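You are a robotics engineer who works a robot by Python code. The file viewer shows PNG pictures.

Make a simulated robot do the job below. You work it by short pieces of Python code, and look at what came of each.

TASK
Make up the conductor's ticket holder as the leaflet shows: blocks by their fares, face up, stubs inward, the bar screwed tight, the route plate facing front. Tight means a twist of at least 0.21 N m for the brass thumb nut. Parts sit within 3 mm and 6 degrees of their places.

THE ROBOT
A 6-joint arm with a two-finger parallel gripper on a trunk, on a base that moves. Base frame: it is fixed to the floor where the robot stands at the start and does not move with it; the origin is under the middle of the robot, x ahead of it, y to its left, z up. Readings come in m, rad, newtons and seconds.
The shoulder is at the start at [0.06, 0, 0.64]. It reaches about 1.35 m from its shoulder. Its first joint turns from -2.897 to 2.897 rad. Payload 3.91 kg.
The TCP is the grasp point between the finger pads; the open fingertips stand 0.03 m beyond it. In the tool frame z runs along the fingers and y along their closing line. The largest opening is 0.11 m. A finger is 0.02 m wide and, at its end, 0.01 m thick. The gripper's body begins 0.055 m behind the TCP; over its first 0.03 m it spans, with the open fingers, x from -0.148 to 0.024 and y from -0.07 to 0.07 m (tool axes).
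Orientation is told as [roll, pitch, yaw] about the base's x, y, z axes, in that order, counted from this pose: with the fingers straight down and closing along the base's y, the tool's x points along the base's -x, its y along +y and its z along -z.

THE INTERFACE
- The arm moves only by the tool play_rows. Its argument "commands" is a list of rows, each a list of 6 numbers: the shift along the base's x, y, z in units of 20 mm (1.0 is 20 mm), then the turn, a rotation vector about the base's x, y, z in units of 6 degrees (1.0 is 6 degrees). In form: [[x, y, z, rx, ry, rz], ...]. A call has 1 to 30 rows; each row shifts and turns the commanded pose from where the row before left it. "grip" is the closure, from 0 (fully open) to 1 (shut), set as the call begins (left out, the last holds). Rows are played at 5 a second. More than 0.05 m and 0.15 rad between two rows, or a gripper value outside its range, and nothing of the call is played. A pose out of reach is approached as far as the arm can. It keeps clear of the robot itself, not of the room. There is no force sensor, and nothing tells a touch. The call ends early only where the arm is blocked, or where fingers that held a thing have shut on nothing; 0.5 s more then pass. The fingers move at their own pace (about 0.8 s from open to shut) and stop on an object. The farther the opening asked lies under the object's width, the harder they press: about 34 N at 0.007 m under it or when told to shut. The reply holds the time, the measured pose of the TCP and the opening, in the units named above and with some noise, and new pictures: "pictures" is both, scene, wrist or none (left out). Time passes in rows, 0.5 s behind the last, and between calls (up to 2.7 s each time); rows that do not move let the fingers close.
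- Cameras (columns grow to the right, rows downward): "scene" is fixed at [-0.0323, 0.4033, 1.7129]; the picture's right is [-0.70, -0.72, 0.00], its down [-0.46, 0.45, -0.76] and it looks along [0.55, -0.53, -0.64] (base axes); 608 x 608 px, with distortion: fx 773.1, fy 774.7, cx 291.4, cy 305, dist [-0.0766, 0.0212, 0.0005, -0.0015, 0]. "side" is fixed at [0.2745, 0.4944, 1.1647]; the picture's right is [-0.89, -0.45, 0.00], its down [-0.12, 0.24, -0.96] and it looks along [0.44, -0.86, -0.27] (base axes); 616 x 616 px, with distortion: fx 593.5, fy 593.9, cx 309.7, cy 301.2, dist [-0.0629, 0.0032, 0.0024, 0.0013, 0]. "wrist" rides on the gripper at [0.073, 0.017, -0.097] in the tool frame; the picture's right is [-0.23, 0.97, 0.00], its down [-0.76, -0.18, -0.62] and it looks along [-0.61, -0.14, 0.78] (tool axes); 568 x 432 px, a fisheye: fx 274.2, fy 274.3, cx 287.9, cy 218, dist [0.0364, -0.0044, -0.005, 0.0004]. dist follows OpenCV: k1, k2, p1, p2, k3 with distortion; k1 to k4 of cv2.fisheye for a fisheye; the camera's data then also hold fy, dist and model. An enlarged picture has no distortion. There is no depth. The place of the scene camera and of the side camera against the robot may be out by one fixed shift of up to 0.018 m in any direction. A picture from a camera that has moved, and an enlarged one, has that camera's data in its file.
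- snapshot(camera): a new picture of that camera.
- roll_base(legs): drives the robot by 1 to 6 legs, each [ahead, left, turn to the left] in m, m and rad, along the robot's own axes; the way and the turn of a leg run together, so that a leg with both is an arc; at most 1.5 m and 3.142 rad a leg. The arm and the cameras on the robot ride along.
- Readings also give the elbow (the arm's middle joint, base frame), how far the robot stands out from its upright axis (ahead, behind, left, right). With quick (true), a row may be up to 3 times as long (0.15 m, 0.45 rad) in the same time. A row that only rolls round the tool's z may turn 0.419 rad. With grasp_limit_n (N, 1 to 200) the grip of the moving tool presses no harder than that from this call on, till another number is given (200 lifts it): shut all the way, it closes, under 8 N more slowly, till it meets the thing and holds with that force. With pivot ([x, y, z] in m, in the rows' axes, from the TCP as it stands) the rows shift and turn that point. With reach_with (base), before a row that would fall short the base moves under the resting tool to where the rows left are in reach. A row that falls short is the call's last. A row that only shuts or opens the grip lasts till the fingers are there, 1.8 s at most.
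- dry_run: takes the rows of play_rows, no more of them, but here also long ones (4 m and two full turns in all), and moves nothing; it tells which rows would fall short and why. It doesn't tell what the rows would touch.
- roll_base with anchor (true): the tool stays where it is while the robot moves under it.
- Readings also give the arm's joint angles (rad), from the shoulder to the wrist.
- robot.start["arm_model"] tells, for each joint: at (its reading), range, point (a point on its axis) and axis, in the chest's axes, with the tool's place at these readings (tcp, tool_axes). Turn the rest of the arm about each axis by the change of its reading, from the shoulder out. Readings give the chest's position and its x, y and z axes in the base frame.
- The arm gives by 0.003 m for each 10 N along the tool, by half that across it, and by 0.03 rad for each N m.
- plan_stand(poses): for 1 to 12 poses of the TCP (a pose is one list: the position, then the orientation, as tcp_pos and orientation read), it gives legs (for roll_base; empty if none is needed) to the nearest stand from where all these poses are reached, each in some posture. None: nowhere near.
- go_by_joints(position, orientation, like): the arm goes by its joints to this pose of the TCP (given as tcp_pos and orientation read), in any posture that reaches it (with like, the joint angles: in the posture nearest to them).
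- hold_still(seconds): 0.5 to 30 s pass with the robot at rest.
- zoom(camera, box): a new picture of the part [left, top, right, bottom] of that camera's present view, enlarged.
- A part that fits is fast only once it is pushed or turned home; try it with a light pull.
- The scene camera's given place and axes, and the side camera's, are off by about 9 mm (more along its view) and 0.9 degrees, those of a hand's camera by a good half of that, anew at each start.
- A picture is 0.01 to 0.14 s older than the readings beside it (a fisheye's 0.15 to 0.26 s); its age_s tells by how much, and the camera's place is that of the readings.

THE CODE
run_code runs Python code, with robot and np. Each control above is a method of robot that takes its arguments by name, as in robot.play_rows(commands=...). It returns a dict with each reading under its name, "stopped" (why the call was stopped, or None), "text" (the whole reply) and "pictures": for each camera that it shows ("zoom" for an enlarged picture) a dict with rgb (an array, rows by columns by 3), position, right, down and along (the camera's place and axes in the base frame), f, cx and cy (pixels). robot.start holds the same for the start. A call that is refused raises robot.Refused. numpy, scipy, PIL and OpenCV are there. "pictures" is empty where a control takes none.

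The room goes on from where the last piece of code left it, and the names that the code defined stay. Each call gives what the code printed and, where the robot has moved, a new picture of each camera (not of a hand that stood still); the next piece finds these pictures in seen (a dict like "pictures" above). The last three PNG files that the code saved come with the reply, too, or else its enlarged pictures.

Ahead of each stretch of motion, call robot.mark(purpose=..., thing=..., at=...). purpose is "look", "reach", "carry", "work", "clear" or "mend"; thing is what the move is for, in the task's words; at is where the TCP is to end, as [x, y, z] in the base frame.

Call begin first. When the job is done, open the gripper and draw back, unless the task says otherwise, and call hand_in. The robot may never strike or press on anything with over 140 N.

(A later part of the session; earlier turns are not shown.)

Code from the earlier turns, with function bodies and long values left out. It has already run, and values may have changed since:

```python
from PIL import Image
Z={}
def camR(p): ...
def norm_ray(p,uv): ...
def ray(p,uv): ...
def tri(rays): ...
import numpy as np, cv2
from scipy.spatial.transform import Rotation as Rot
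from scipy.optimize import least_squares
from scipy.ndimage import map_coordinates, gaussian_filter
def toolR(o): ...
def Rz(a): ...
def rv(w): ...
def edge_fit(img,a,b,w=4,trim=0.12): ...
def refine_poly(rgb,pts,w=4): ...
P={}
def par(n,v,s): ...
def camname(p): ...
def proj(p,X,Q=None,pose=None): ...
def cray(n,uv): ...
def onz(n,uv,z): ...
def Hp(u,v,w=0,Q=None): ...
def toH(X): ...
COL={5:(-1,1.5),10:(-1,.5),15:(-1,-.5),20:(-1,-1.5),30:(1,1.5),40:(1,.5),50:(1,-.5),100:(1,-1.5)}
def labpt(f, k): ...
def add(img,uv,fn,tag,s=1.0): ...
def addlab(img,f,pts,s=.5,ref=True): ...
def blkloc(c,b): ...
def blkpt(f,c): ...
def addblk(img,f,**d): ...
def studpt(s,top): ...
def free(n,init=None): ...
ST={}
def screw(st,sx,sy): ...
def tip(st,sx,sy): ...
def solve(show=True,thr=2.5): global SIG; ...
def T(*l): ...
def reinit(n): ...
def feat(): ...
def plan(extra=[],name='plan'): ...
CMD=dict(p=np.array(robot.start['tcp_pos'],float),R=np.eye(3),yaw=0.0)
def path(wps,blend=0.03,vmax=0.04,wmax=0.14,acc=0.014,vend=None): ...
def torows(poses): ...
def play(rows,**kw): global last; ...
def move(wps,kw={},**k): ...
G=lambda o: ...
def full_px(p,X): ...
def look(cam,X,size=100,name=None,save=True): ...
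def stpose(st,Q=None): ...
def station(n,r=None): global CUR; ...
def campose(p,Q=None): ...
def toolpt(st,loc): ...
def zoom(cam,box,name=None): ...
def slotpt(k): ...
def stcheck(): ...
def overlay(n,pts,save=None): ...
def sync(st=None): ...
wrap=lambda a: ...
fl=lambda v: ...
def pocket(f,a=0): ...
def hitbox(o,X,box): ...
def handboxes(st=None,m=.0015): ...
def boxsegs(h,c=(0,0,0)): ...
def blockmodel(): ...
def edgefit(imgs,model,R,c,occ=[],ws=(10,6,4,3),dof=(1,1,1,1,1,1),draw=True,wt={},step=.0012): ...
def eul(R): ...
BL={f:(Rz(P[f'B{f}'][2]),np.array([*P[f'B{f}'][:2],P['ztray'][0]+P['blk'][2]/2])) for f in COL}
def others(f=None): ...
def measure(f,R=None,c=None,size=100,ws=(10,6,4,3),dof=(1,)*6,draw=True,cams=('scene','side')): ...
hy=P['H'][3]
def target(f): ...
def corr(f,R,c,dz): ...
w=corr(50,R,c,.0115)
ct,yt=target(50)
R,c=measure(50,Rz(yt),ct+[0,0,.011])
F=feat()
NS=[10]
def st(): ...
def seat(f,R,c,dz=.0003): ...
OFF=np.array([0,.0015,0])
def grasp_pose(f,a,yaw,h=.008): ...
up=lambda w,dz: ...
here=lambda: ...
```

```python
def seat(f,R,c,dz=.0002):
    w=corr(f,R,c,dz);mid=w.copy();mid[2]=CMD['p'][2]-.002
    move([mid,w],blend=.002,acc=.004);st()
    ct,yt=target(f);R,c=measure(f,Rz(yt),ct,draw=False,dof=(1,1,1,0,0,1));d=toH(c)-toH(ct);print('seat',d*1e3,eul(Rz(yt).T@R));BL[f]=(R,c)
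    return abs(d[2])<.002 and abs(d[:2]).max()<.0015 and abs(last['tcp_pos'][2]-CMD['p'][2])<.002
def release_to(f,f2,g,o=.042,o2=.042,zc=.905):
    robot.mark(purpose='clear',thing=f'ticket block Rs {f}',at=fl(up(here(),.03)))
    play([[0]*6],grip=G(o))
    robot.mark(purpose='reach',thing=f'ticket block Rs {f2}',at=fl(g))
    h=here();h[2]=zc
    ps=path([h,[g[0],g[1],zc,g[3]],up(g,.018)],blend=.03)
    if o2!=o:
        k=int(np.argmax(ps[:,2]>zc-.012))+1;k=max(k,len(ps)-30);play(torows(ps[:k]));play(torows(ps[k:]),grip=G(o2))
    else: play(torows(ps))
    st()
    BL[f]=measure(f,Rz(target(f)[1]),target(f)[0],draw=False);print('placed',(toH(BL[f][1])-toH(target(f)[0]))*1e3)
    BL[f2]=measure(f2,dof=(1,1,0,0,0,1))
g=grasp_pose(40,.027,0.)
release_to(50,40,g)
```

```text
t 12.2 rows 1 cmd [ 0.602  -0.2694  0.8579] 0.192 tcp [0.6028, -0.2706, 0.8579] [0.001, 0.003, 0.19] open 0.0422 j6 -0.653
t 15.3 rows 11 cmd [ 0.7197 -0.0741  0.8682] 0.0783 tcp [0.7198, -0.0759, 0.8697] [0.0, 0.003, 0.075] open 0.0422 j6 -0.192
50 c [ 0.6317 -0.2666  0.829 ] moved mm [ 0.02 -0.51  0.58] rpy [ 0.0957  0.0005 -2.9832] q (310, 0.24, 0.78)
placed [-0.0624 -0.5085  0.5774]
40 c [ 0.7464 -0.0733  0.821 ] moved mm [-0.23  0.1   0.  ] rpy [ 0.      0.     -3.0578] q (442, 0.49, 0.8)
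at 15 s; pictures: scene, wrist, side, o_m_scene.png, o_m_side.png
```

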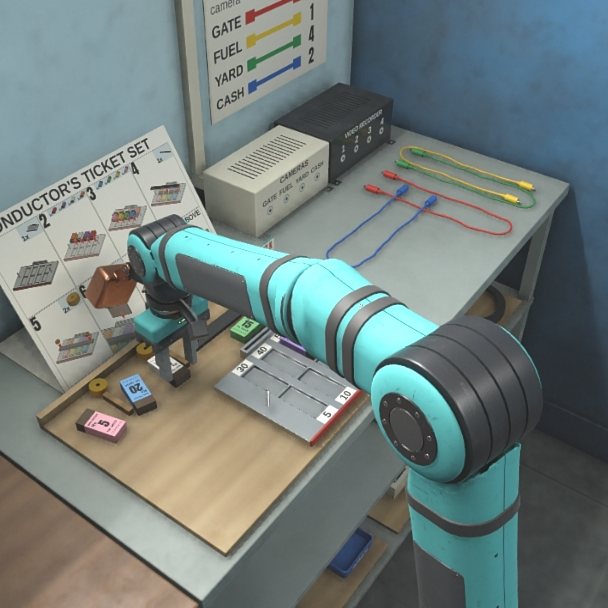

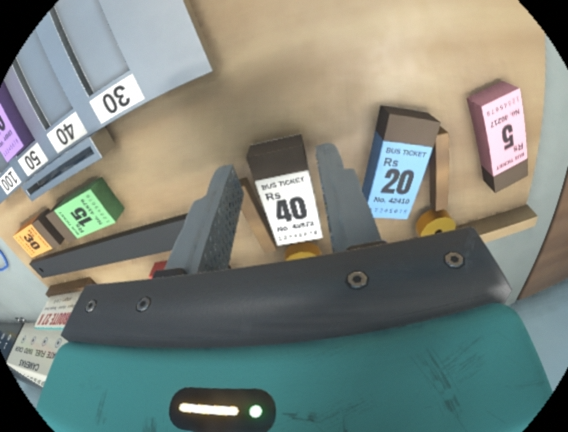

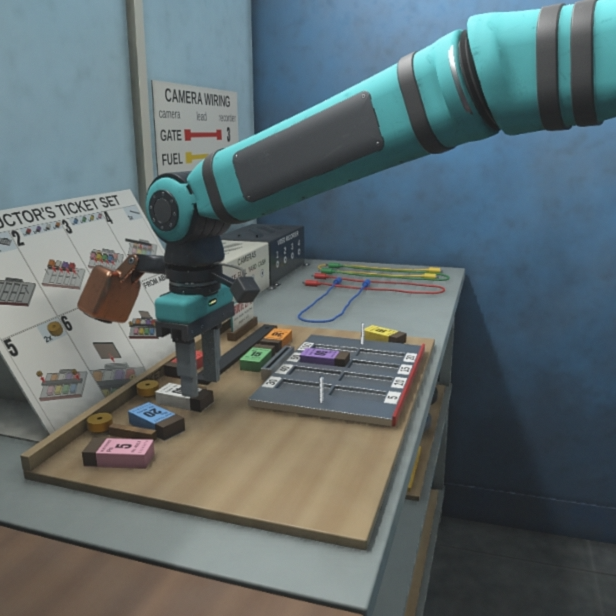

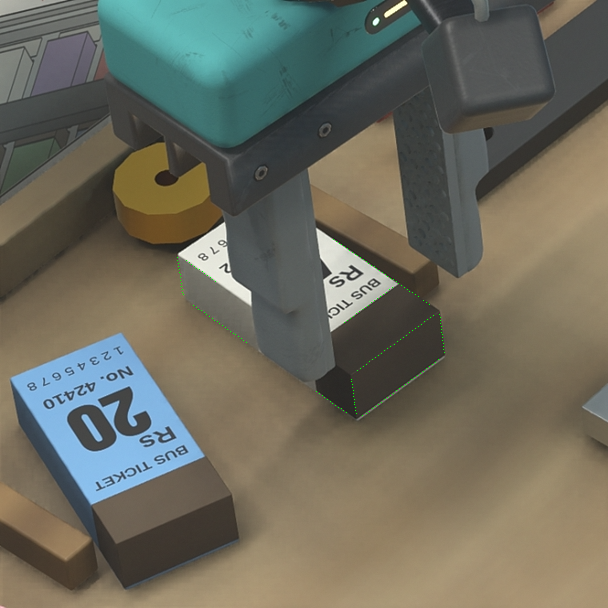

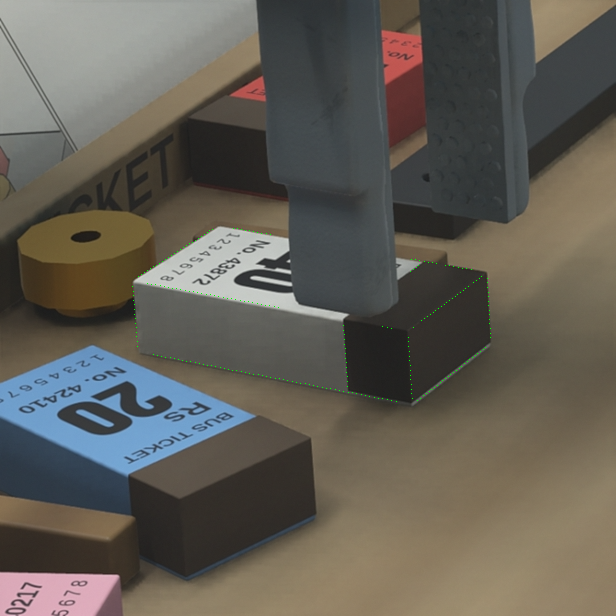

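```python
def keep(n):
    k=n+'_'+CUR;Z[k]=Z[n];return k
k=keep('m_scene');add(k,(457,279),tip(CUR,1,-1),'tip',2);add(k,(408,249),tip(CUR,-1,-1),'tip',2)
k=keep('m_side');add(k,(508,222),tip(CUR,1,-1),'tip',2);add(k,(426,212),tip(CUR,-1,-1),'tip',2)
old=P['H'].copy()
solve(show=['H','ztray','e_'+CUR,'lab'])
def rebase():
    for f in COL:
        if f in DONE:BL[f]=(Rz(target(f)[1]),target(f)[0])
        else:BL[f]=(Rz(P[f'B{f}'][2]),np.array([*P[f'B{f}'][:2],P['ztray'][0]+P['blk'][2]/2]))
DONE={50};rebase()
R,c=measure(40,dof=(1,1,0,0,0,1),draw=False);print('hand in block frame',(stpose(CUR)[1]-c)@R)
def pick_carry(f,g,yaw_end,lo=.028,hi=.034,zc=.90,via=[],force=25):
    mid=g.copy();mid[2]=CMD['p'][2]-.004
    move([mid,g],blend=.004,acc=.008)
    play([[0]*6],grip=1.0,grasp_limit_n=force)
    if not lo<last['opening']<hi:print('BAD GRIP');st();return None,None
    st();R,c=measure(f,dof=(1,1,0,0,0,1),draw=False)
    ct,yt=target(f);dy=wrap(yt-eul(R)[2]);dy+=round((yaw_end-CMD['yaw']-dy)/(2*np.pi))*2*np.pi
    p=CMD['p']-OFF;w=np.array([*(ct+Rz(dy)@(p-c)+OFF),CMD['yaw']+dy])
    robot.mark(purpose='carry',thing=f'ticket block Rs {f}',at=fl(w))
    h=here();h[2]=zc
    move([h]+via+[[w[0],w[1],zc,w[3]],up(w,.012)],blend=.025);st()
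    R,c=measure(f,Rz(yt),ct+[0,0,.012],ws=(14,10,6,4,3));print('over pocket',(toH(c)-toH(ct))*1e3,eul(Rz(yt).T@R))
    return R,c
g=grasp_pose(40,.027,0.)
R,c=pick_carry(40,g,hy)
```

```text
rms 0.672566804255242 311
  out b_sd1 B40MR [ 1.703  -0.4741]
  out g_side2 scr [ 1.673  -2.5406]
  out g_side2 scr [ 1.1834 -2.2887]
H [ 0.5914 -0.2476  0.8251  0.1535] +- [0.0004 0.0005 0.0007 0.002 ]
ztray [0.8124] +- [0.0007]
e_s12 [-0.0002  0.0006 -0.0006  0.0002  0.0002  0.0001] +- [0.0006 0.0007 0.0006 0.002  0.002  0.002 ]
lab [0.0762 0.0923 0.018  0.05  ] +- [0.0001 0.0002 0.     0.0001]
40 c [ 0.7471 -0.0743  0.8208] moved mm [ 0.07 -0.17  0.  ] rpy [ 0.      0.     -3.0602] q (431, 0.39, 0.8)
hand in block frame [ 0.0275 -0.0012  0.0483]
t 16.4 rows 3 cmd [ 0.7201 -0.0747  0.8504] 0.0769 tcp [0.7211, -0.0775, 0.8506] [0.002, 0.001, 0.076] open 0.0422 j6 -0.194
t 17.2 rows 1 cmd [ 0.7201 -0.0747  0.8504] 0.0769 tcp [0.7208, -0.0776, 0.8508] [0.004, 0.003, 0.076] open 0.0313 j6 -0.194
40 c [ 0.7481 -0.0748  0.8208] moved mm [ 0.98 -0.64  0.  ] rpy [ 0.      0.     -3.0463] q (295, 0.51, 0.8)
t 19.8 rows 10 cmd [ 0.5966 -0.2186  0.8701] 0.1351 tcp [0.5983, -0.221, 0.8691] [-0.003, 0.0, 0.13] open 0.0313 j6 -0.52
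40 c [ 0.6242 -0.2172  0.8408] moved mm [-0.18 -0.21  0.34] rpy [ 0.0185 -0.0068 -3.0096] q (319, 0.23, 0.94)
over pocket [-0.209  -0.1848 12.3387] [ 0.0185 -0.0068 -0.0215]
at 20 s; pictures: scene, wrist, side, o_m_scene.png, o_m_side.png
```

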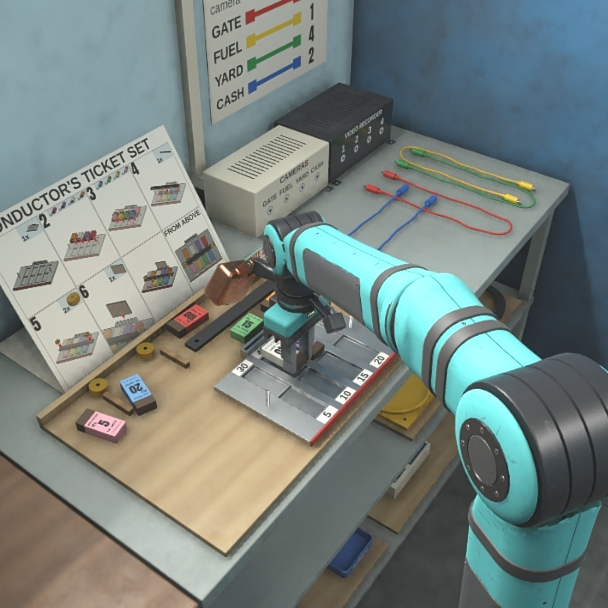

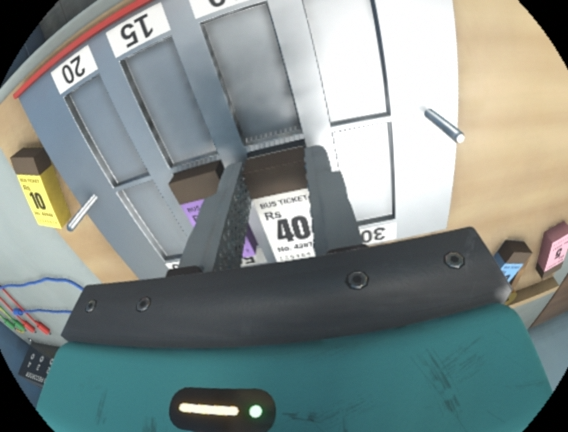

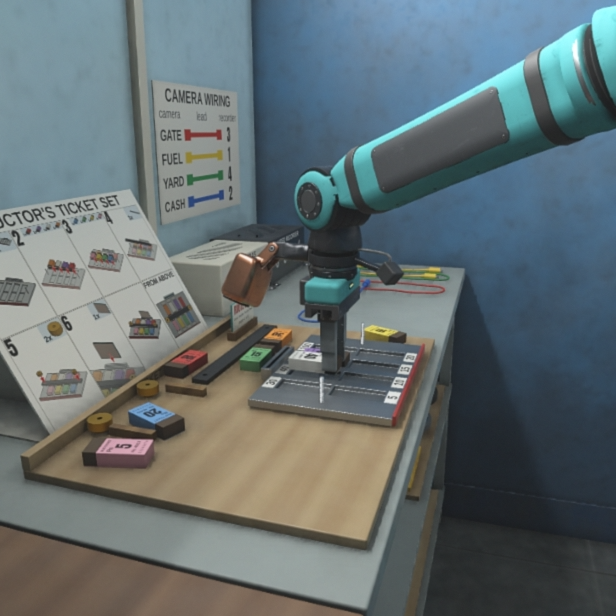

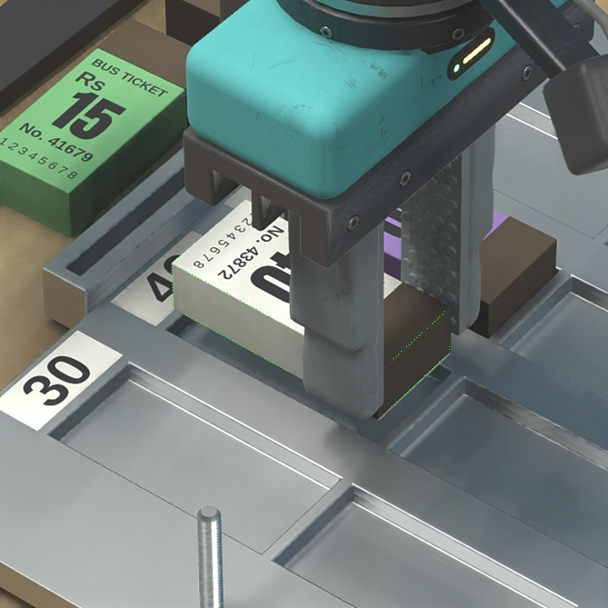

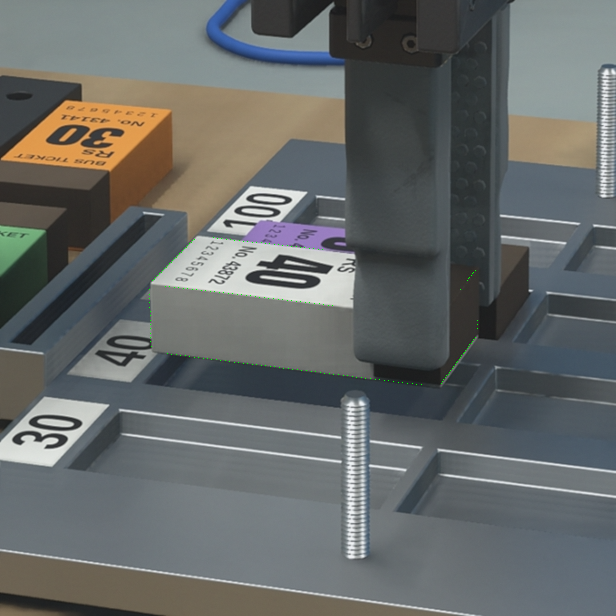

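```python
def pick_carry(f,g,yaw_end,lo=.028,hi=.034,zc=.90,via=[],force=25):
    mid=g.copy();mid[2]=CMD['p'][2]-.004
    move([mid,g],blend=.004,acc=.008)
    play([[0]*6],grip=1.0,grasp_limit_n=force)
    if not lo<last['opening']<hi:print('BAD GRIP');st();return None,None
    st();R,c=measure(f,dof=(1,1,0,0,0,1),draw=False)
    ct,yt=target(f);dy=yaw_end-CMD['yaw']
    p=CMD['p']-OFF;w=np.array([*(ct+Rz(dy)@(p-c)+OFF),CMD['yaw']+dy])
    robot.mark(purpose='carry',thing=f'ticket block Rs {f}',at=fl(w))
    h=here();h[2]=zc
    move([h]+via+[[w[0],w[1],zc,w[3]],up(w,.012)],blend=.025);st()
    R,c=measure(f,Rz(yt),ct+[0,0,.012],ws=(14,10,6,4,3));print('over pocket',(toH(c)-toH(ct))*1e3,eul(Rz(yt).T@R))
    return R,c
OFF=np.array([-.0005,.0019,0])
if seat(40,R,c):
    DONE.add(40)
    g=grasp_pose(30,.005,-1.39,h=.009)
    release_to(40,30,g,o=.041,o2=.041)
```

```text
t 21.0 rows 4 cmd [ 0.5969 -0.2189  0.8579] 0.1566 tcp [0.5977, -0.2214, 0.8575] [-0.001, 0.002, 0.154] open 0.0313 j6 -0.543
40 c [ 0.6245 -0.2166  0.8288] moved mm [0.13 0.36 0.26] rpy [ 0.     0.    -2.979] q (173, 0.22, 0.8)
seat [0.1863 0.3385 0.2608] [0.     0.     0.0091]
t 21.5 rows 1 cmd [ 0.5969 -0.2189  0.8579] 0.1566 tcp [0.5979, -0.2214, 0.857] [-0.001, 0.002, 0.154] open 0.0409 j6 -0.543
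t 25.4 rows 16 cmd [ 0.7483 -0.3181  0.8694] -1.3893 tcp [0.7484, -0.3213, 0.8667] [-0.001, -0.002, -1.391] open 0.0409 j6 0.956
40 c [ 0.6245 -0.2169  0.8277] moved mm [ 0.09  0.13 -0.8 ] rpy [ 0.0091 -0.0047 -2.9787] q (435, 0.25, 0.91)
placed [ 0.1086  0.1195 -0.8044]
30 c [ 0.7497 -0.3248  0.8208] moved mm [0.06 0.1  0.  ] rpy [0.     0.     1.7452] q (418, 0.26, 0.95)
at 25 s; pictures: scene, wrist, side, o_m_scene.png, o_m_side.png
```

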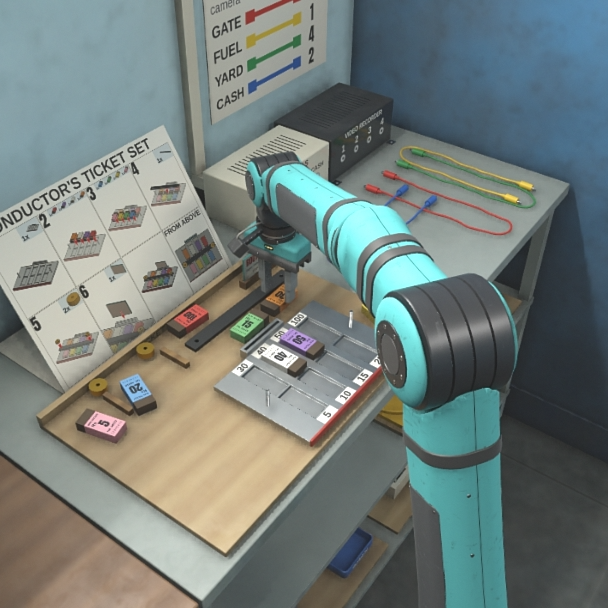

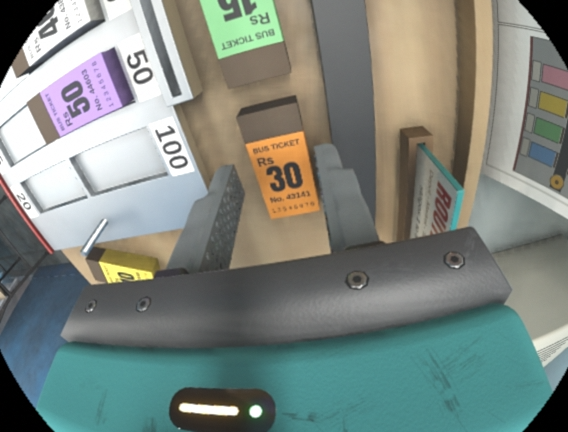

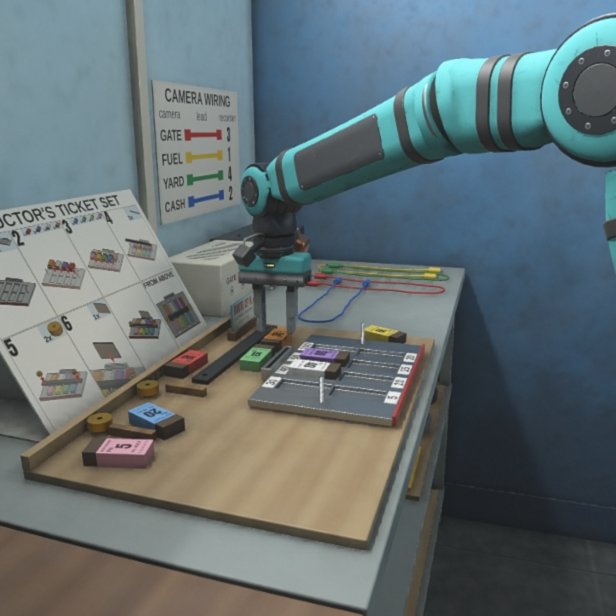

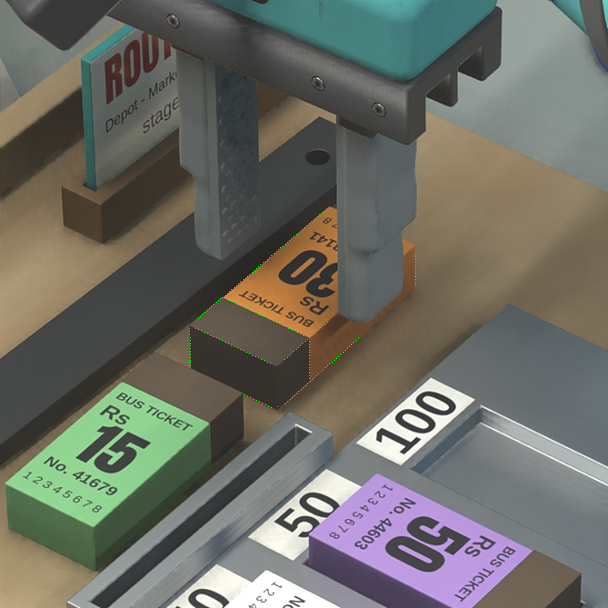

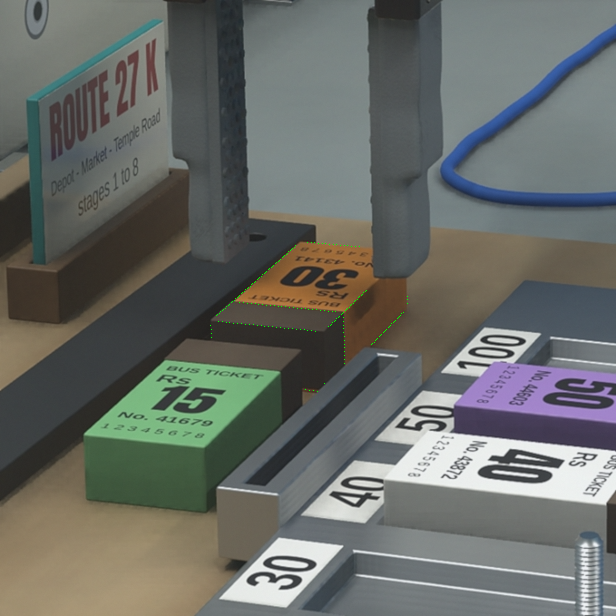

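```python
def pocket(f,a=0):
    s,j=COL[f];return Hp(s*(.0376-a)-.0003,j*.05+.0002,-.0056)
k=keep('m_scene');add(k,(222,262),tip(CUR,1,1),'tip',2);add(k,(260,232),tip(CUR,-1,1),'tip',2)
k=keep('m_side');add(k,(223,263),tip(CUR,1,1),'tip',2);add(k,(248,243),tip(CUR,-1,1),'tip',2);add(k,(374,277),tip(CUR,1,-1),'tip',2)
def autoblk(f,size=150):
    n=f'w{CUR}b{f}';look('wrist',blkpt(f,'ML')(P)/2+blkpt(f,'ER')(P)/2,size,n,save=False)
    ks=['EL','ER','MR','ML'];q=np.array([proj(Z[n],blkpt(f,k)(P)) for k in ks]);q0=q.copy()
    for w in(12,6):q=refine_poly(Z[n]['rgb'],q,w)
    print(n,(q-q0).round(1).tolist());return n,dict(zip(ks,q))
def autolab(f,size=110):
    n=f'w{CUR}l{f}';look('wrist',labpt(f,0)(P)/2+labpt(f,2)(P)/2,size,n,save=False)
    q=np.array([proj(Z[n],labpt(f,k)(P)) for k in range(4)]);q0=q.copy()
    for w in(10,5):q=refine_poly(Z[n]['rgb'],q,w)
    print(n,(q-q0).round(1).tolist());return n,q
solve(show=['e_'+CUR])
n1,d1=autoblk(30);n2,q2=autolab(100)
zoom('wrist',[375,115,495,235],'w_plate')
print(stpose(CUR)[1]-CMD['p'])
```

```text
rms 0.6767421630802635 316
  out b_sd1 B40MR [ 1.7015 -0.4744]
  out g_side2 scr [ 1.7753 -2.608 ]
  out g_side2 scr [ 1.2543 -2.361 ]
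e_s16 [-0.0005  0.0001  0.0006  0.0002  0.0003  0.0002] +- [0.0005 0.0006 0.0005 0.002  0.002  0.002 ]
ws16b30 [[-1.1, -5.5], [-2.1, -5.3], [-1.5, -5.4], [0.1, -5.8]]
ws16l100 [[-0.2, -3.2], [-0.7, -4.6], [0.2, -4.5], [0.7, -3.3]]
[-0.0003 -0.0031 -0.0021]
at 25 s; pictures: w_plate.png
```

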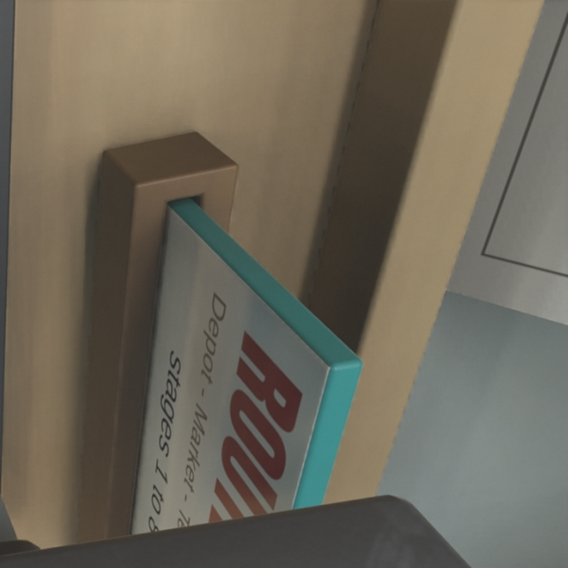

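```python
for k,v in d1.items():add(n1,v,blkpt(30,k),'B30'+k,1.2)
addlab(n2,100,q2,1.2,ref=False)
solve(show=['H','e_'+CUR]);rebase();hy=P['H'][3]
OFF=np.array([0,.0025,.0015])
g=grasp_pose(30,.005,-1.39,h=.009)
R,c=pick_carry(30,g,hy,zc=.905)
```

```text
rms 0.6788221013681491 324
  out b_sd1 B40MR [ 1.7041 -0.4674]
  out g_side2 scr [ 1.6924 -2.1455]
  out m_scene_s16 tip [ 0.729  -5.9035]
H [ 0.5914 -0.2476  0.825   0.1535] +- [0.0004 0.0004 0.0007 0.0018]
e_s16 [-0.0004 -0.0002  0.001  -0.0006  0.0002 -0.0003] +- [0.0004 0.0005 0.0004 0.0019 0.0018 0.0016]
t 26.4 rows 3 cmd [ 0.7489 -0.3174  0.8528] -1.3906 tcp [0.7484, -0.3199, 0.8515] [-0.001, -0.002, -1.391] open 0.0409 j6 0.956
t 28.0 rows 1 cmd [ 0.7489 -0.3174  0.8528] -1.3906 tcp [0.7496, -0.3208, 0.8525] [-0.003, 0.0, -1.391] open 0.031 j6 0.956
30 c [ 0.7511 -0.3258  0.8207] moved mm [ 1.28 -0.94  0.  ] rpy [0.     0.     1.7458] q (320, 0.45, 0.77)
t 31.7 rows 16 cmd [ 0.6109 -0.1671  0.8719] 0.1535 tcp [0.6112, -0.168, 0.8711] [0.002, 0.001, 0.146] open 0.031 j6 -0.445
30 c [ 0.6155 -0.1675  0.8411] moved mm [-1.29  0.06  1.32] rpy [ 0.0066 -0.0082 -2.9933] q (464, 0.4, 0.81)
over pocket [-1.269   0.2537 13.3207] [ 0.0066 -0.0082 -0.0052]
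at 32 s; pictures: scene, wrist, side, o_m_scene.png, o_m_side.png
```

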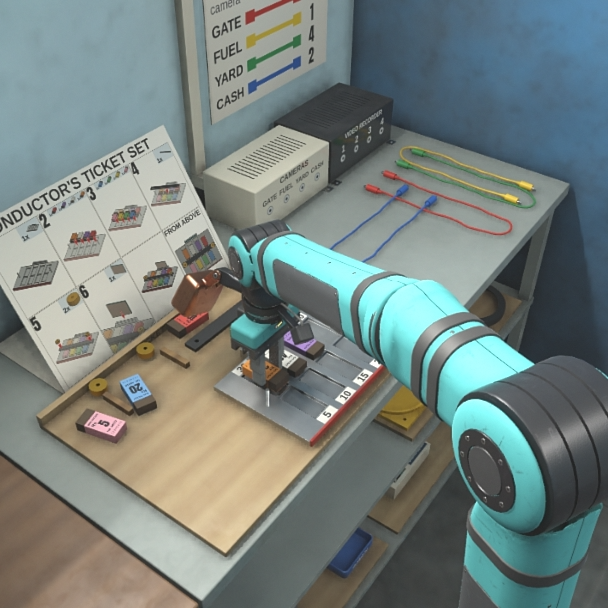

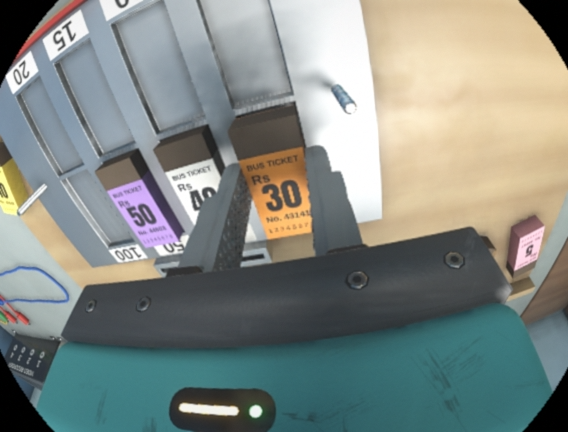

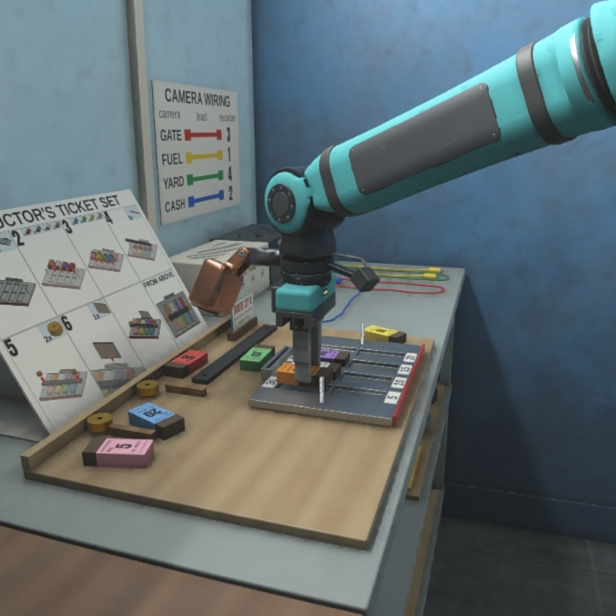

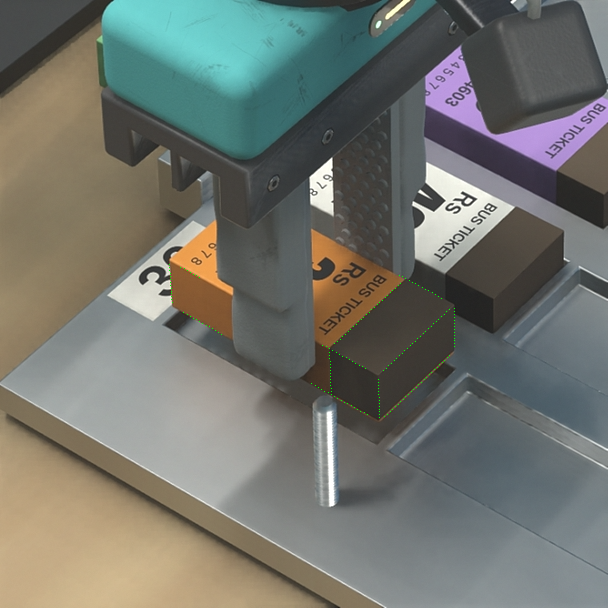

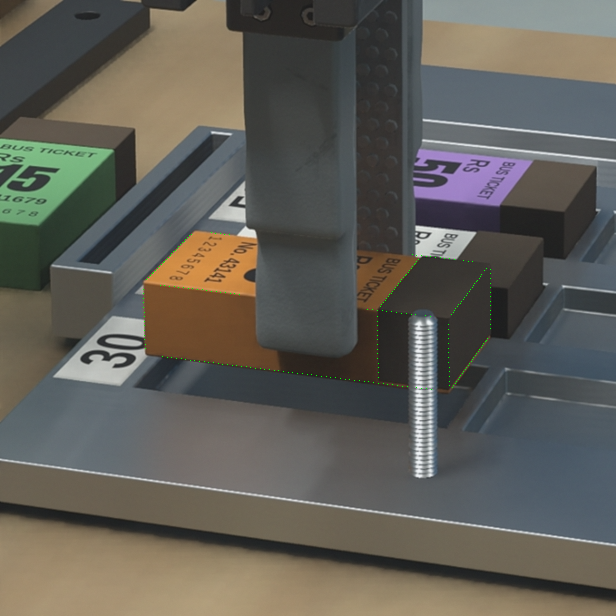

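```python
def release_to(f,f2,g,o=.041,o2=None,zc=.905):
    robot.mark(purpose='clear',thing=f'ticket block Rs {f}',at=fl(up(here(),.03)))
    play([[0]*6],grip=G(o));kw={}
    if o2: move([up(here(),.02)]);kw=dict(grip=G(o2))
    robot.mark(purpose='reach',thing=f'ticket block Rs {f2}',at=fl(g))
    h=here();h[2]=zc
    move([h,[g[0],g[1],zc,g[3]],up(g,.02)],kw,blend=.03)
    st()
    BL[f]=measure(f,Rz(target(f)[1]),target(f)[0],draw=False);print('placed',(toH(BL[f][1])-toH(target(f)[0]))*1e3)
    BL[f2]=measure(f2,dof=(1,1,0,0,0,1))
OFF=np.array([0,.002,.0008])
g=grasp_pose(100,0,-3.05,h=.0085);print(g)
d=g-here();print(robot.dry_run(commands=[[float(v) for v in [*(d[:3]/.02/4),0,0,d[3]/np.radians(6)/4]]]*4)['text'])
R,c=measure(30,R,c,draw=False)
if seat(30,R,c):
    DONE.add(30)
    release_to(30,100,g,o2=.084)
```

```text
[ 0.8188 -0.169   0.8516 -3.0581]
every row is in reach
30 c [ 0.6155 -0.1675  0.8412] moved mm [-0.05  0.03  0.01] rpy [ 0.0072 -0.0073 -2.9923] q (466, 0.3, 0.81)
t 32.9 rows 4 cmd [ 0.6122 -0.1672  0.8588] 0.1577 tcp [0.6121, -0.1683, 0.8587] [0.003, 0.002, 0.156] open 0.031 j6 -0.454
30 c [ 0.6167 -0.1676  0.8285] moved mm [-0.09 -0.06  0.68] rpy [ 0.      0.     -2.9798] q (292, 0.44, 0.9)
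seat [-0.0946 -0.0455  0.6772] [0.     0.     0.0083]
t 33.5 rows 1 cmd [ 0.6122 -0.1672  0.8588] 0.1577 tcp [0.6116, -0.1688, 0.8583] [0.004, 0.002, 0.156] open 0.0413 j6 -0.454
t 34.6 rows 3 cmd [ 0.6122 -0.1672  0.8788] 0.1577 tcp [0.6124, -0.1693, 0.8787] [0.003, 0.002, 0.156] open 0.0413 j6 -0.454
t 40.6 rows 27 cmd [ 0.8188 -0.169   0.8716] -3.0581 tcp [0.8202, -0.1708, 0.8713] [-0.002, -0.005, -3.06] open 0.084 j6 2.838
30 c [ 0.6166 -0.1674  0.8277] moved mm [-0.23  0.15 -0.15] rpy [ 0.0081 -0.0049 -2.9856] q (449, 0.25, 0.94)
placed [-0.2077  0.179  -0.1477]
100 c [ 0.8189 -0.1709  0.8207] moved mm [0.06 0.17 0.  ] rpy [0.     0.     1.6448] q (587, 0.45, 0.81)
at 41 s; pictures: scene, wrist, side, o_m_scene.png, o_m_side.png
```

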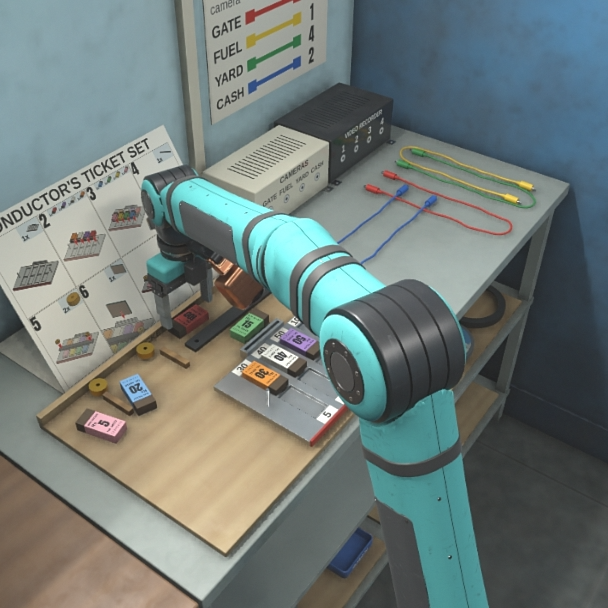

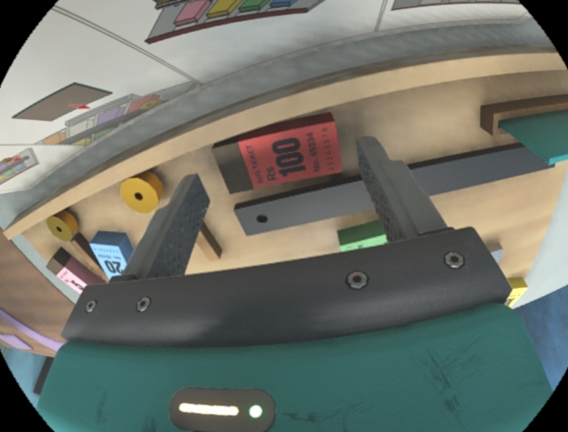

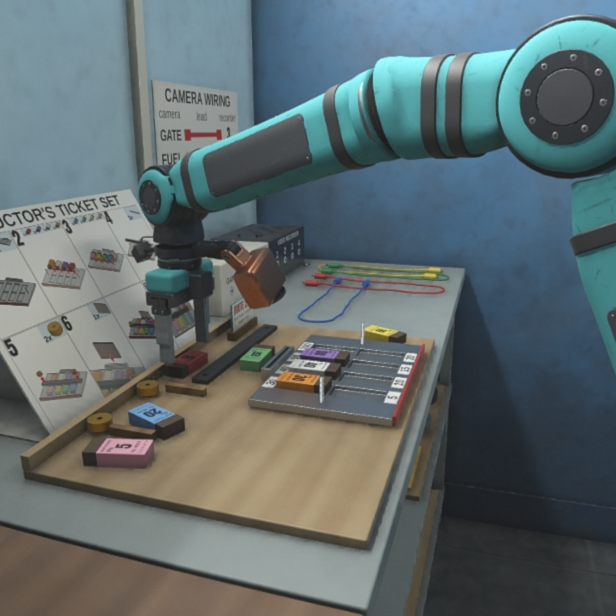

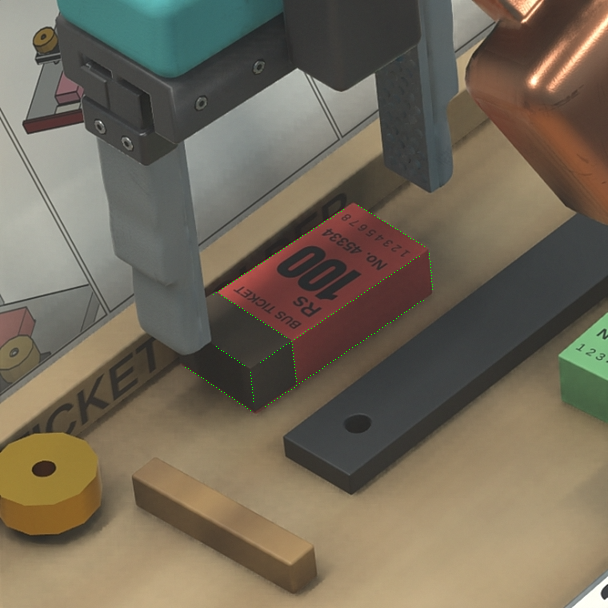

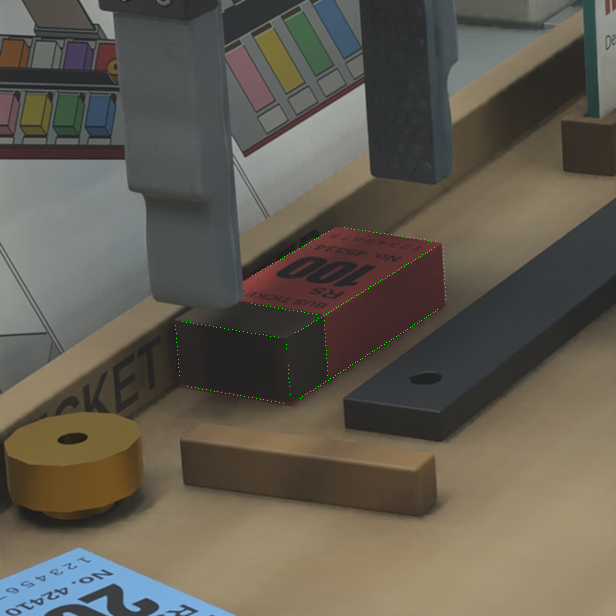

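```python
k=keep('m_scene');add(k,(99.5,127),screw(CUR,1,-1),'scr',1);add(k,(127.5,144),screw(CUR,-1,-1),'scr',1);add(k,(431,193),tip(CUR,-1,1),'tip',2);add(k,(385,165),tip(CUR,1,1),'tip',2)
k=keep('m_side');add(k,(435,185),tip(CUR,-1,1),'tip',2);add(k,(372,177),tip(CUR,1,1),'tip',2)
solve(show=['e_'+CUR])
n1,d1=autoblk(100)
for k,v in d1.items():add(n1,v,blkpt(100,k),'B100'+k,1.5)
solve(show=['H','e_'+CUR,'screw','tip','wrist_t','wrist_r']);rebase();hy=P['H'][3]
R,c=measure(100,dof=(1,1,0,0,0,1),draw=False);rel=(stpose(CUR)[1]-c)@R;print('hand in block frame',rel,stpose(CUR)[1]-CMD['p'])
look('wrist',P['nutB'],100,'w_nutB',save=False);look('wrist',P['holeL'],100,'w_holeL',save=False)
OFF=np.array([-.001,.002,.0005])
g=grasp_pose(100,0,-3.05,h=.0085)
if abs(rel[:2]).max()<.003:
    R,c=pick_carry(100,g,hy-np.pi/2,lo=.066,hi=.072,zc=.905)
```

```text
rms 0.675272890095318 330
  out b_sd1 B40MR [ 1.6934 -0.4671]
  out g_side2 scr [ 1.7339 -2.0746]
  out m_scene_s16 tip [ 0.6308 -5.8487]
e_s20 [-0.0007 -0.0003 -0.0005 -0.0009 -0.0005  0.0006] +- [0.0006 0.0006 0.0005 0.0018 0.0019 0.0019]
ws20b100 [[-0.1, -3.8], [-0.0, -5.2], [-2.4, -5.8], [-2.8, -4.5]]
rms 0.6767420180767681 334
  out b_sd1 B40MR [ 1.7139 -0.4576]
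  out g_side2 scr [ 2.0741 -2.3001]
  out g_side2 scr [ 1.5853 -2.096 ]
  out m_scene_s16 tip [ 0.7059 -5.5716]
H [ 0.5917 -0.2474  0.8249  0.1525] +- [0.0003 0.0004 0.0006 0.0016]
e_s20 [-0.001  -0.0003 -0.0003 -0.0007  0.0001  0.0011] +- [0.0005 0.0005 0.0004 0.0017 0.0019 0.0018]
screw [ 0.0055  0.017  -0.0488] +- [0.0001 0.0003 0.0006]
tip [0.0097 0.001  0.03  ] +- [0.0001 0.0002 0.0005]
wrist_t [0.0054 0.0037 0.002 ] +- [0.0003 0.0004 0.0005]
wrist_r [-0.005  -0.0014 -0.0021] +- [0.0016 0.0015 0.0016]
100 c [ 0.8194 -0.1708  0.8206] moved mm [0.02 0.18 0.  ] rpy [0.     0.     1.6442] q (580, 0.45, 0.81)
hand in block frame [-0.0003  0.0002  0.0504] [ 0.0004 -0.0021 -0.0006]
t 41.6 rows 3 cmd [ 0.8184 -0.169   0.8512] -3.0599 tcp [0.8189, -0.1708, 0.8525] [0.0, -0.005, -3.058] open 0.084 j6 2.838
t 43.0 rows 1 cmd [ 0.8184 -0.169   0.8512] -3.0599 tcp [0.8192, -0.1706, 0.852] [0.004, 0.0, -3.066] open 0.0692 j6 2.847
100 c [ 0.8199 -0.1705  0.8206] moved mm [0.52 0.52 0.  ] rpy [0.     0.     1.6461] q (414, 0.51, 0.81)
t 47.1 rows 17 cmd [ 0.6395 -0.3141  0.8703] -1.4183 tcp [0.6412, -0.3142, 0.8709] [-0.004, 0.003, -1.421] open 0.0692 j6 0.925
100 c [ 0.6409 -0.3147  0.8405] moved mm [0.93 0.96 0.73] rpy [-0.0002 -0.0052 -2.9905] q (477, 0.24, 0.85)
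over pocket [ 1.0658  0.8076 12.7278] [-0.0002 -0.0052 -0.0014]
at 47 s; pictures: scene, wrist, side, o_m_scene.png, o_m_side.png
```

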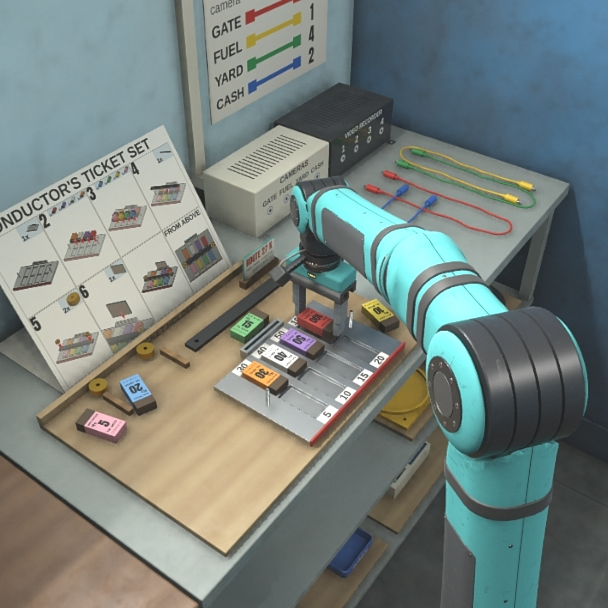

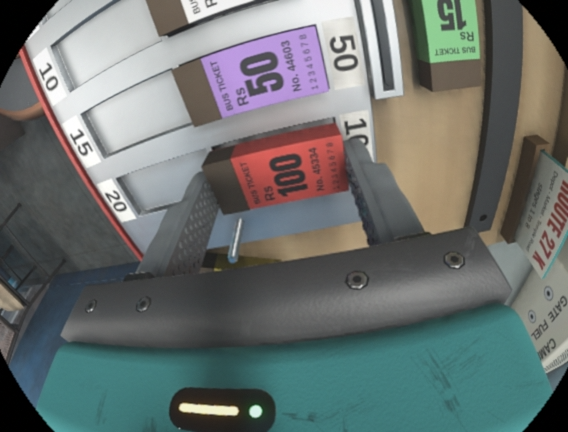

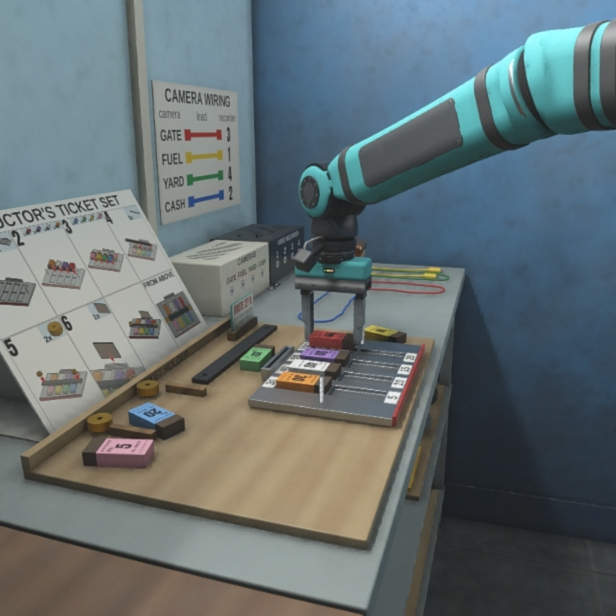

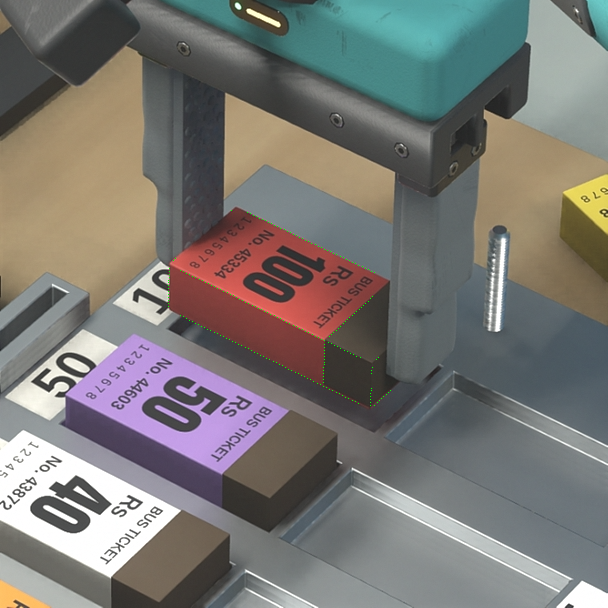

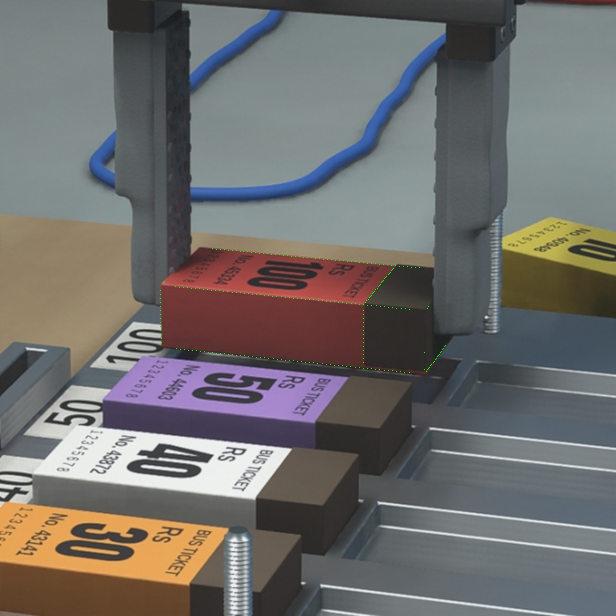

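```python
R,c=measure(100,R,c,draw=False)
print('15 in holder frame',toH(BL[15][1]))
if seat(100,R,c):
    DONE.add(100)
    OFF=np.array([0,.0022,.0005])
    g=grasp_pose(15,0,-1.39,h=.009)
    release_to(100,15,g,o=.08,o2=.0395,zc=.895)
    print('hand in block frame',(stpose(CUR)[1]-BL[15][1])@BL[15][0])
```

```text
100 c [ 0.6408 -0.3147  0.8405] moved mm [-0.07  0.01  0.02] rpy [ 0.0003 -0.0056 -2.9903] q (475, 0.25, 0.88)
15 in holder frame [ 0.1433 -0.0151 -0.0043]
t 48.3 rows 4 cmd [ 0.6386 -0.3151  0.8577] -1.417 tcp [0.641, -0.3181, 0.8585] [-0.004, 0.003, -1.419] open 0.0692 j6 0.92
100 c [ 0.6402 -0.3165  0.8278] moved mm [ 0.32 -0.81  0.04] rpy [ 0.      0.     -2.9809] q (322, 0.22, 0.91)
seat [ 0.1911 -0.8527  0.0419] [0.     0.     0.0082]
t 48.8 rows 1 cmd [ 0.6386 -0.3151  0.8577] -1.417 tcp [0.6405, -0.3176, 0.858] [-0.004, 0.004, -1.419] open 0.0803 j6 0.92
t 49.9 rows 3 cmd [ 0.6386 -0.3151  0.8777] -1.417 tcp [0.64, -0.3168, 0.8772] [-0.004, 0.004, -1.419] open 0.0803 j6 0.92
t 51.8 rows 7 cmd [ 0.7356 -0.2383  0.8717] -1.3902 tcp [0.7375, -0.2397, 0.8718] [-0.002, 0.002, -1.395] open 0.0391 j6 1.052
100 c [ 0.6399 -0.3165  0.8275] moved mm [-0.03 -0.87 -0.18] rpy [ 0.0074 -0.0038 -2.9883] q (451, 0.24, 0.98)
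placed [-0.1567 -0.8514 -0.1777]
15 c [ 0.7355 -0.2404  0.8206] moved mm [-0.12  0.18  0.  ] rpy [ 0.      0.     -1.3902] q (456, 0.37, 0.81)
hand in block frame [-0.0003  0.0021  0.0512]
at 52 s; pictures: scene, wrist, side, o_m_scene.png, o_m_side.png
```

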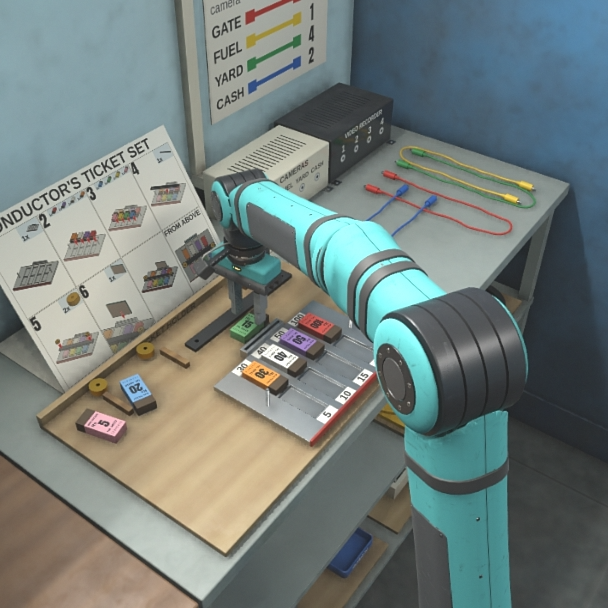

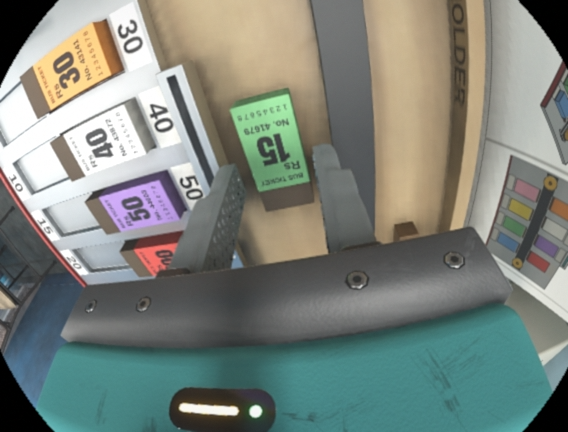

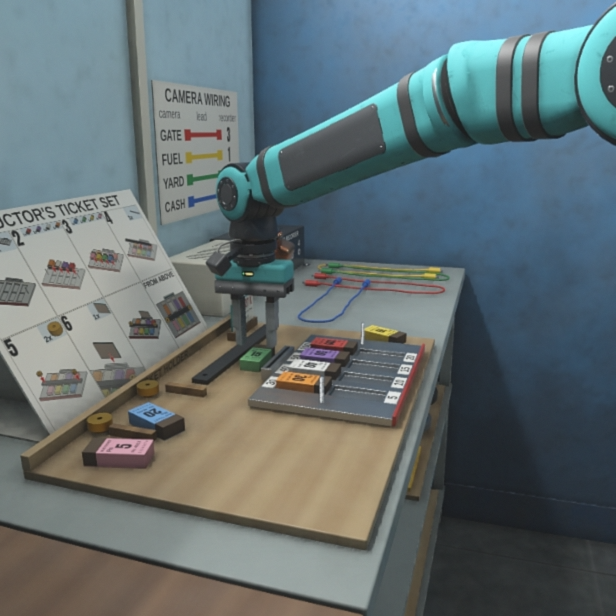

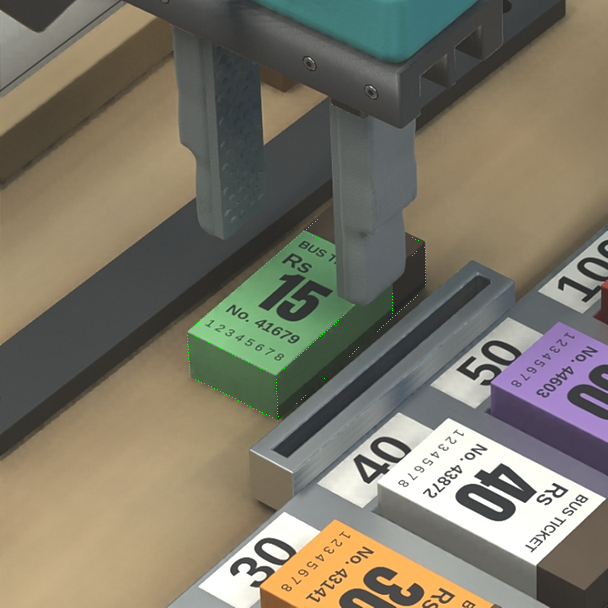

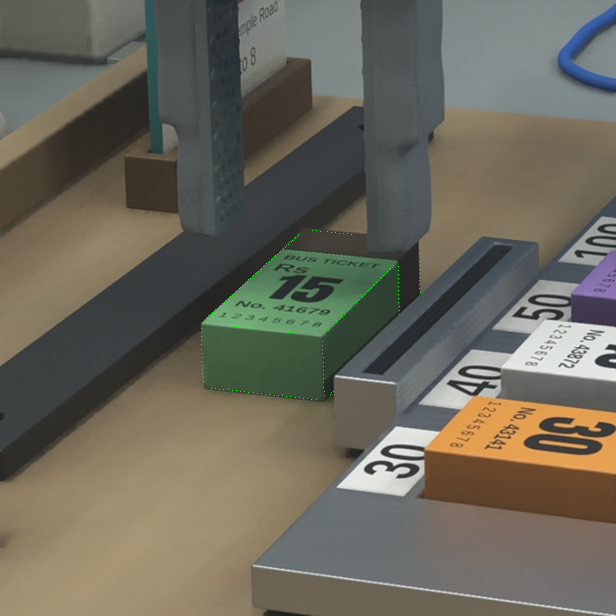

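```python
k=keep('m_scene');add(k,(223,241),tip(CUR,1,1),'tip',2);add(k,(264,208),tip(CUR,-1,1),'tip',2)
k=keep('m_side');add(k,(215,237),tip(CUR,1,1),'tip',2);add(k,(243,216),tip(CUR,-1,1),'tip',2);add(k,(368,251),tip(CUR,1,-1),'tip',2)
solve(show=['e_'+CUR],thr=4);rebase();hy=P['H'][3]
R,c=measure(15,dof=(1,1,0,0,0,1),draw=False);rel=(stpose(CUR)[1]-c)@R;print('hand in block frame',rel,stpose(CUR)[1]-CMD['p'])
OFF=.5*(CMD['p']-stpose(CUR)[1])+.5*np.array([-.0005,.002,.0003])
g=grasp_pose(15,0,-1.39,h=.009)
if abs(rel[:2]).max()<.003:
    R,c=pick_carry(15,g,hy,zc=.905)
```

```text
rms 0.6773531179805702 339
e_s24 [-0.0003 -0.0001 -0.0001  0.0002  0.0004  0.0002] +- [0.0005 0.0006 0.0005 0.002  0.002  0.002 ]
15 c [ 0.7356 -0.2403  0.8206] moved mm [-0.12  0.18  0.  ] rpy [ 0.      0.     -1.3903] q (452, 0.43, 0.81)
hand in block frame [-0.0002  0.0017  0.0511] [ 0.0016 -0.0015  0.0001]
t 52.8 rows 3 cmd [ 0.7346 -0.2388  0.8513] -1.3903 tcp [0.7353, -0.2399, 0.8512] [-0.002, 0.002, -1.395] open 0.0391 j6 1.052
t 53.3 rows 1 cmd [ 0.7346 -0.2388  0.8513] -1.3903 tcp [0.7354, -0.24, 0.8508] [-0.002, 0.002, -1.395] open 0.0311 j6 1.052
15 c [ 0.7354 -0.2404  0.8206] moved mm [-0.33  0.08  0.  ] rpy [ 0.      0.     -1.3971] q (311, 0.41, 0.86)
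t 57.0 rows 16 cmd [ 0.5571 -0.2755  0.8704] 0.1525 tcp [0.5583, -0.2782, 0.8713] [0.006, 0.003, 0.15] open 0.031 j6 -0.66
15 c [ 0.559  -0.2776  0.8407] moved mm [0.98 0.05 0.96] rpy [ 0.0027 -0.0112  0.1522] q (444, 0.41, 0.85)
over pocket [ 0.9776 -0.0989 12.9599] [ 0.0027 -0.0112 -0.0003]
at 57 s; pictures: scene, wrist, side, o_m_scene.png, o_m_side.png
```

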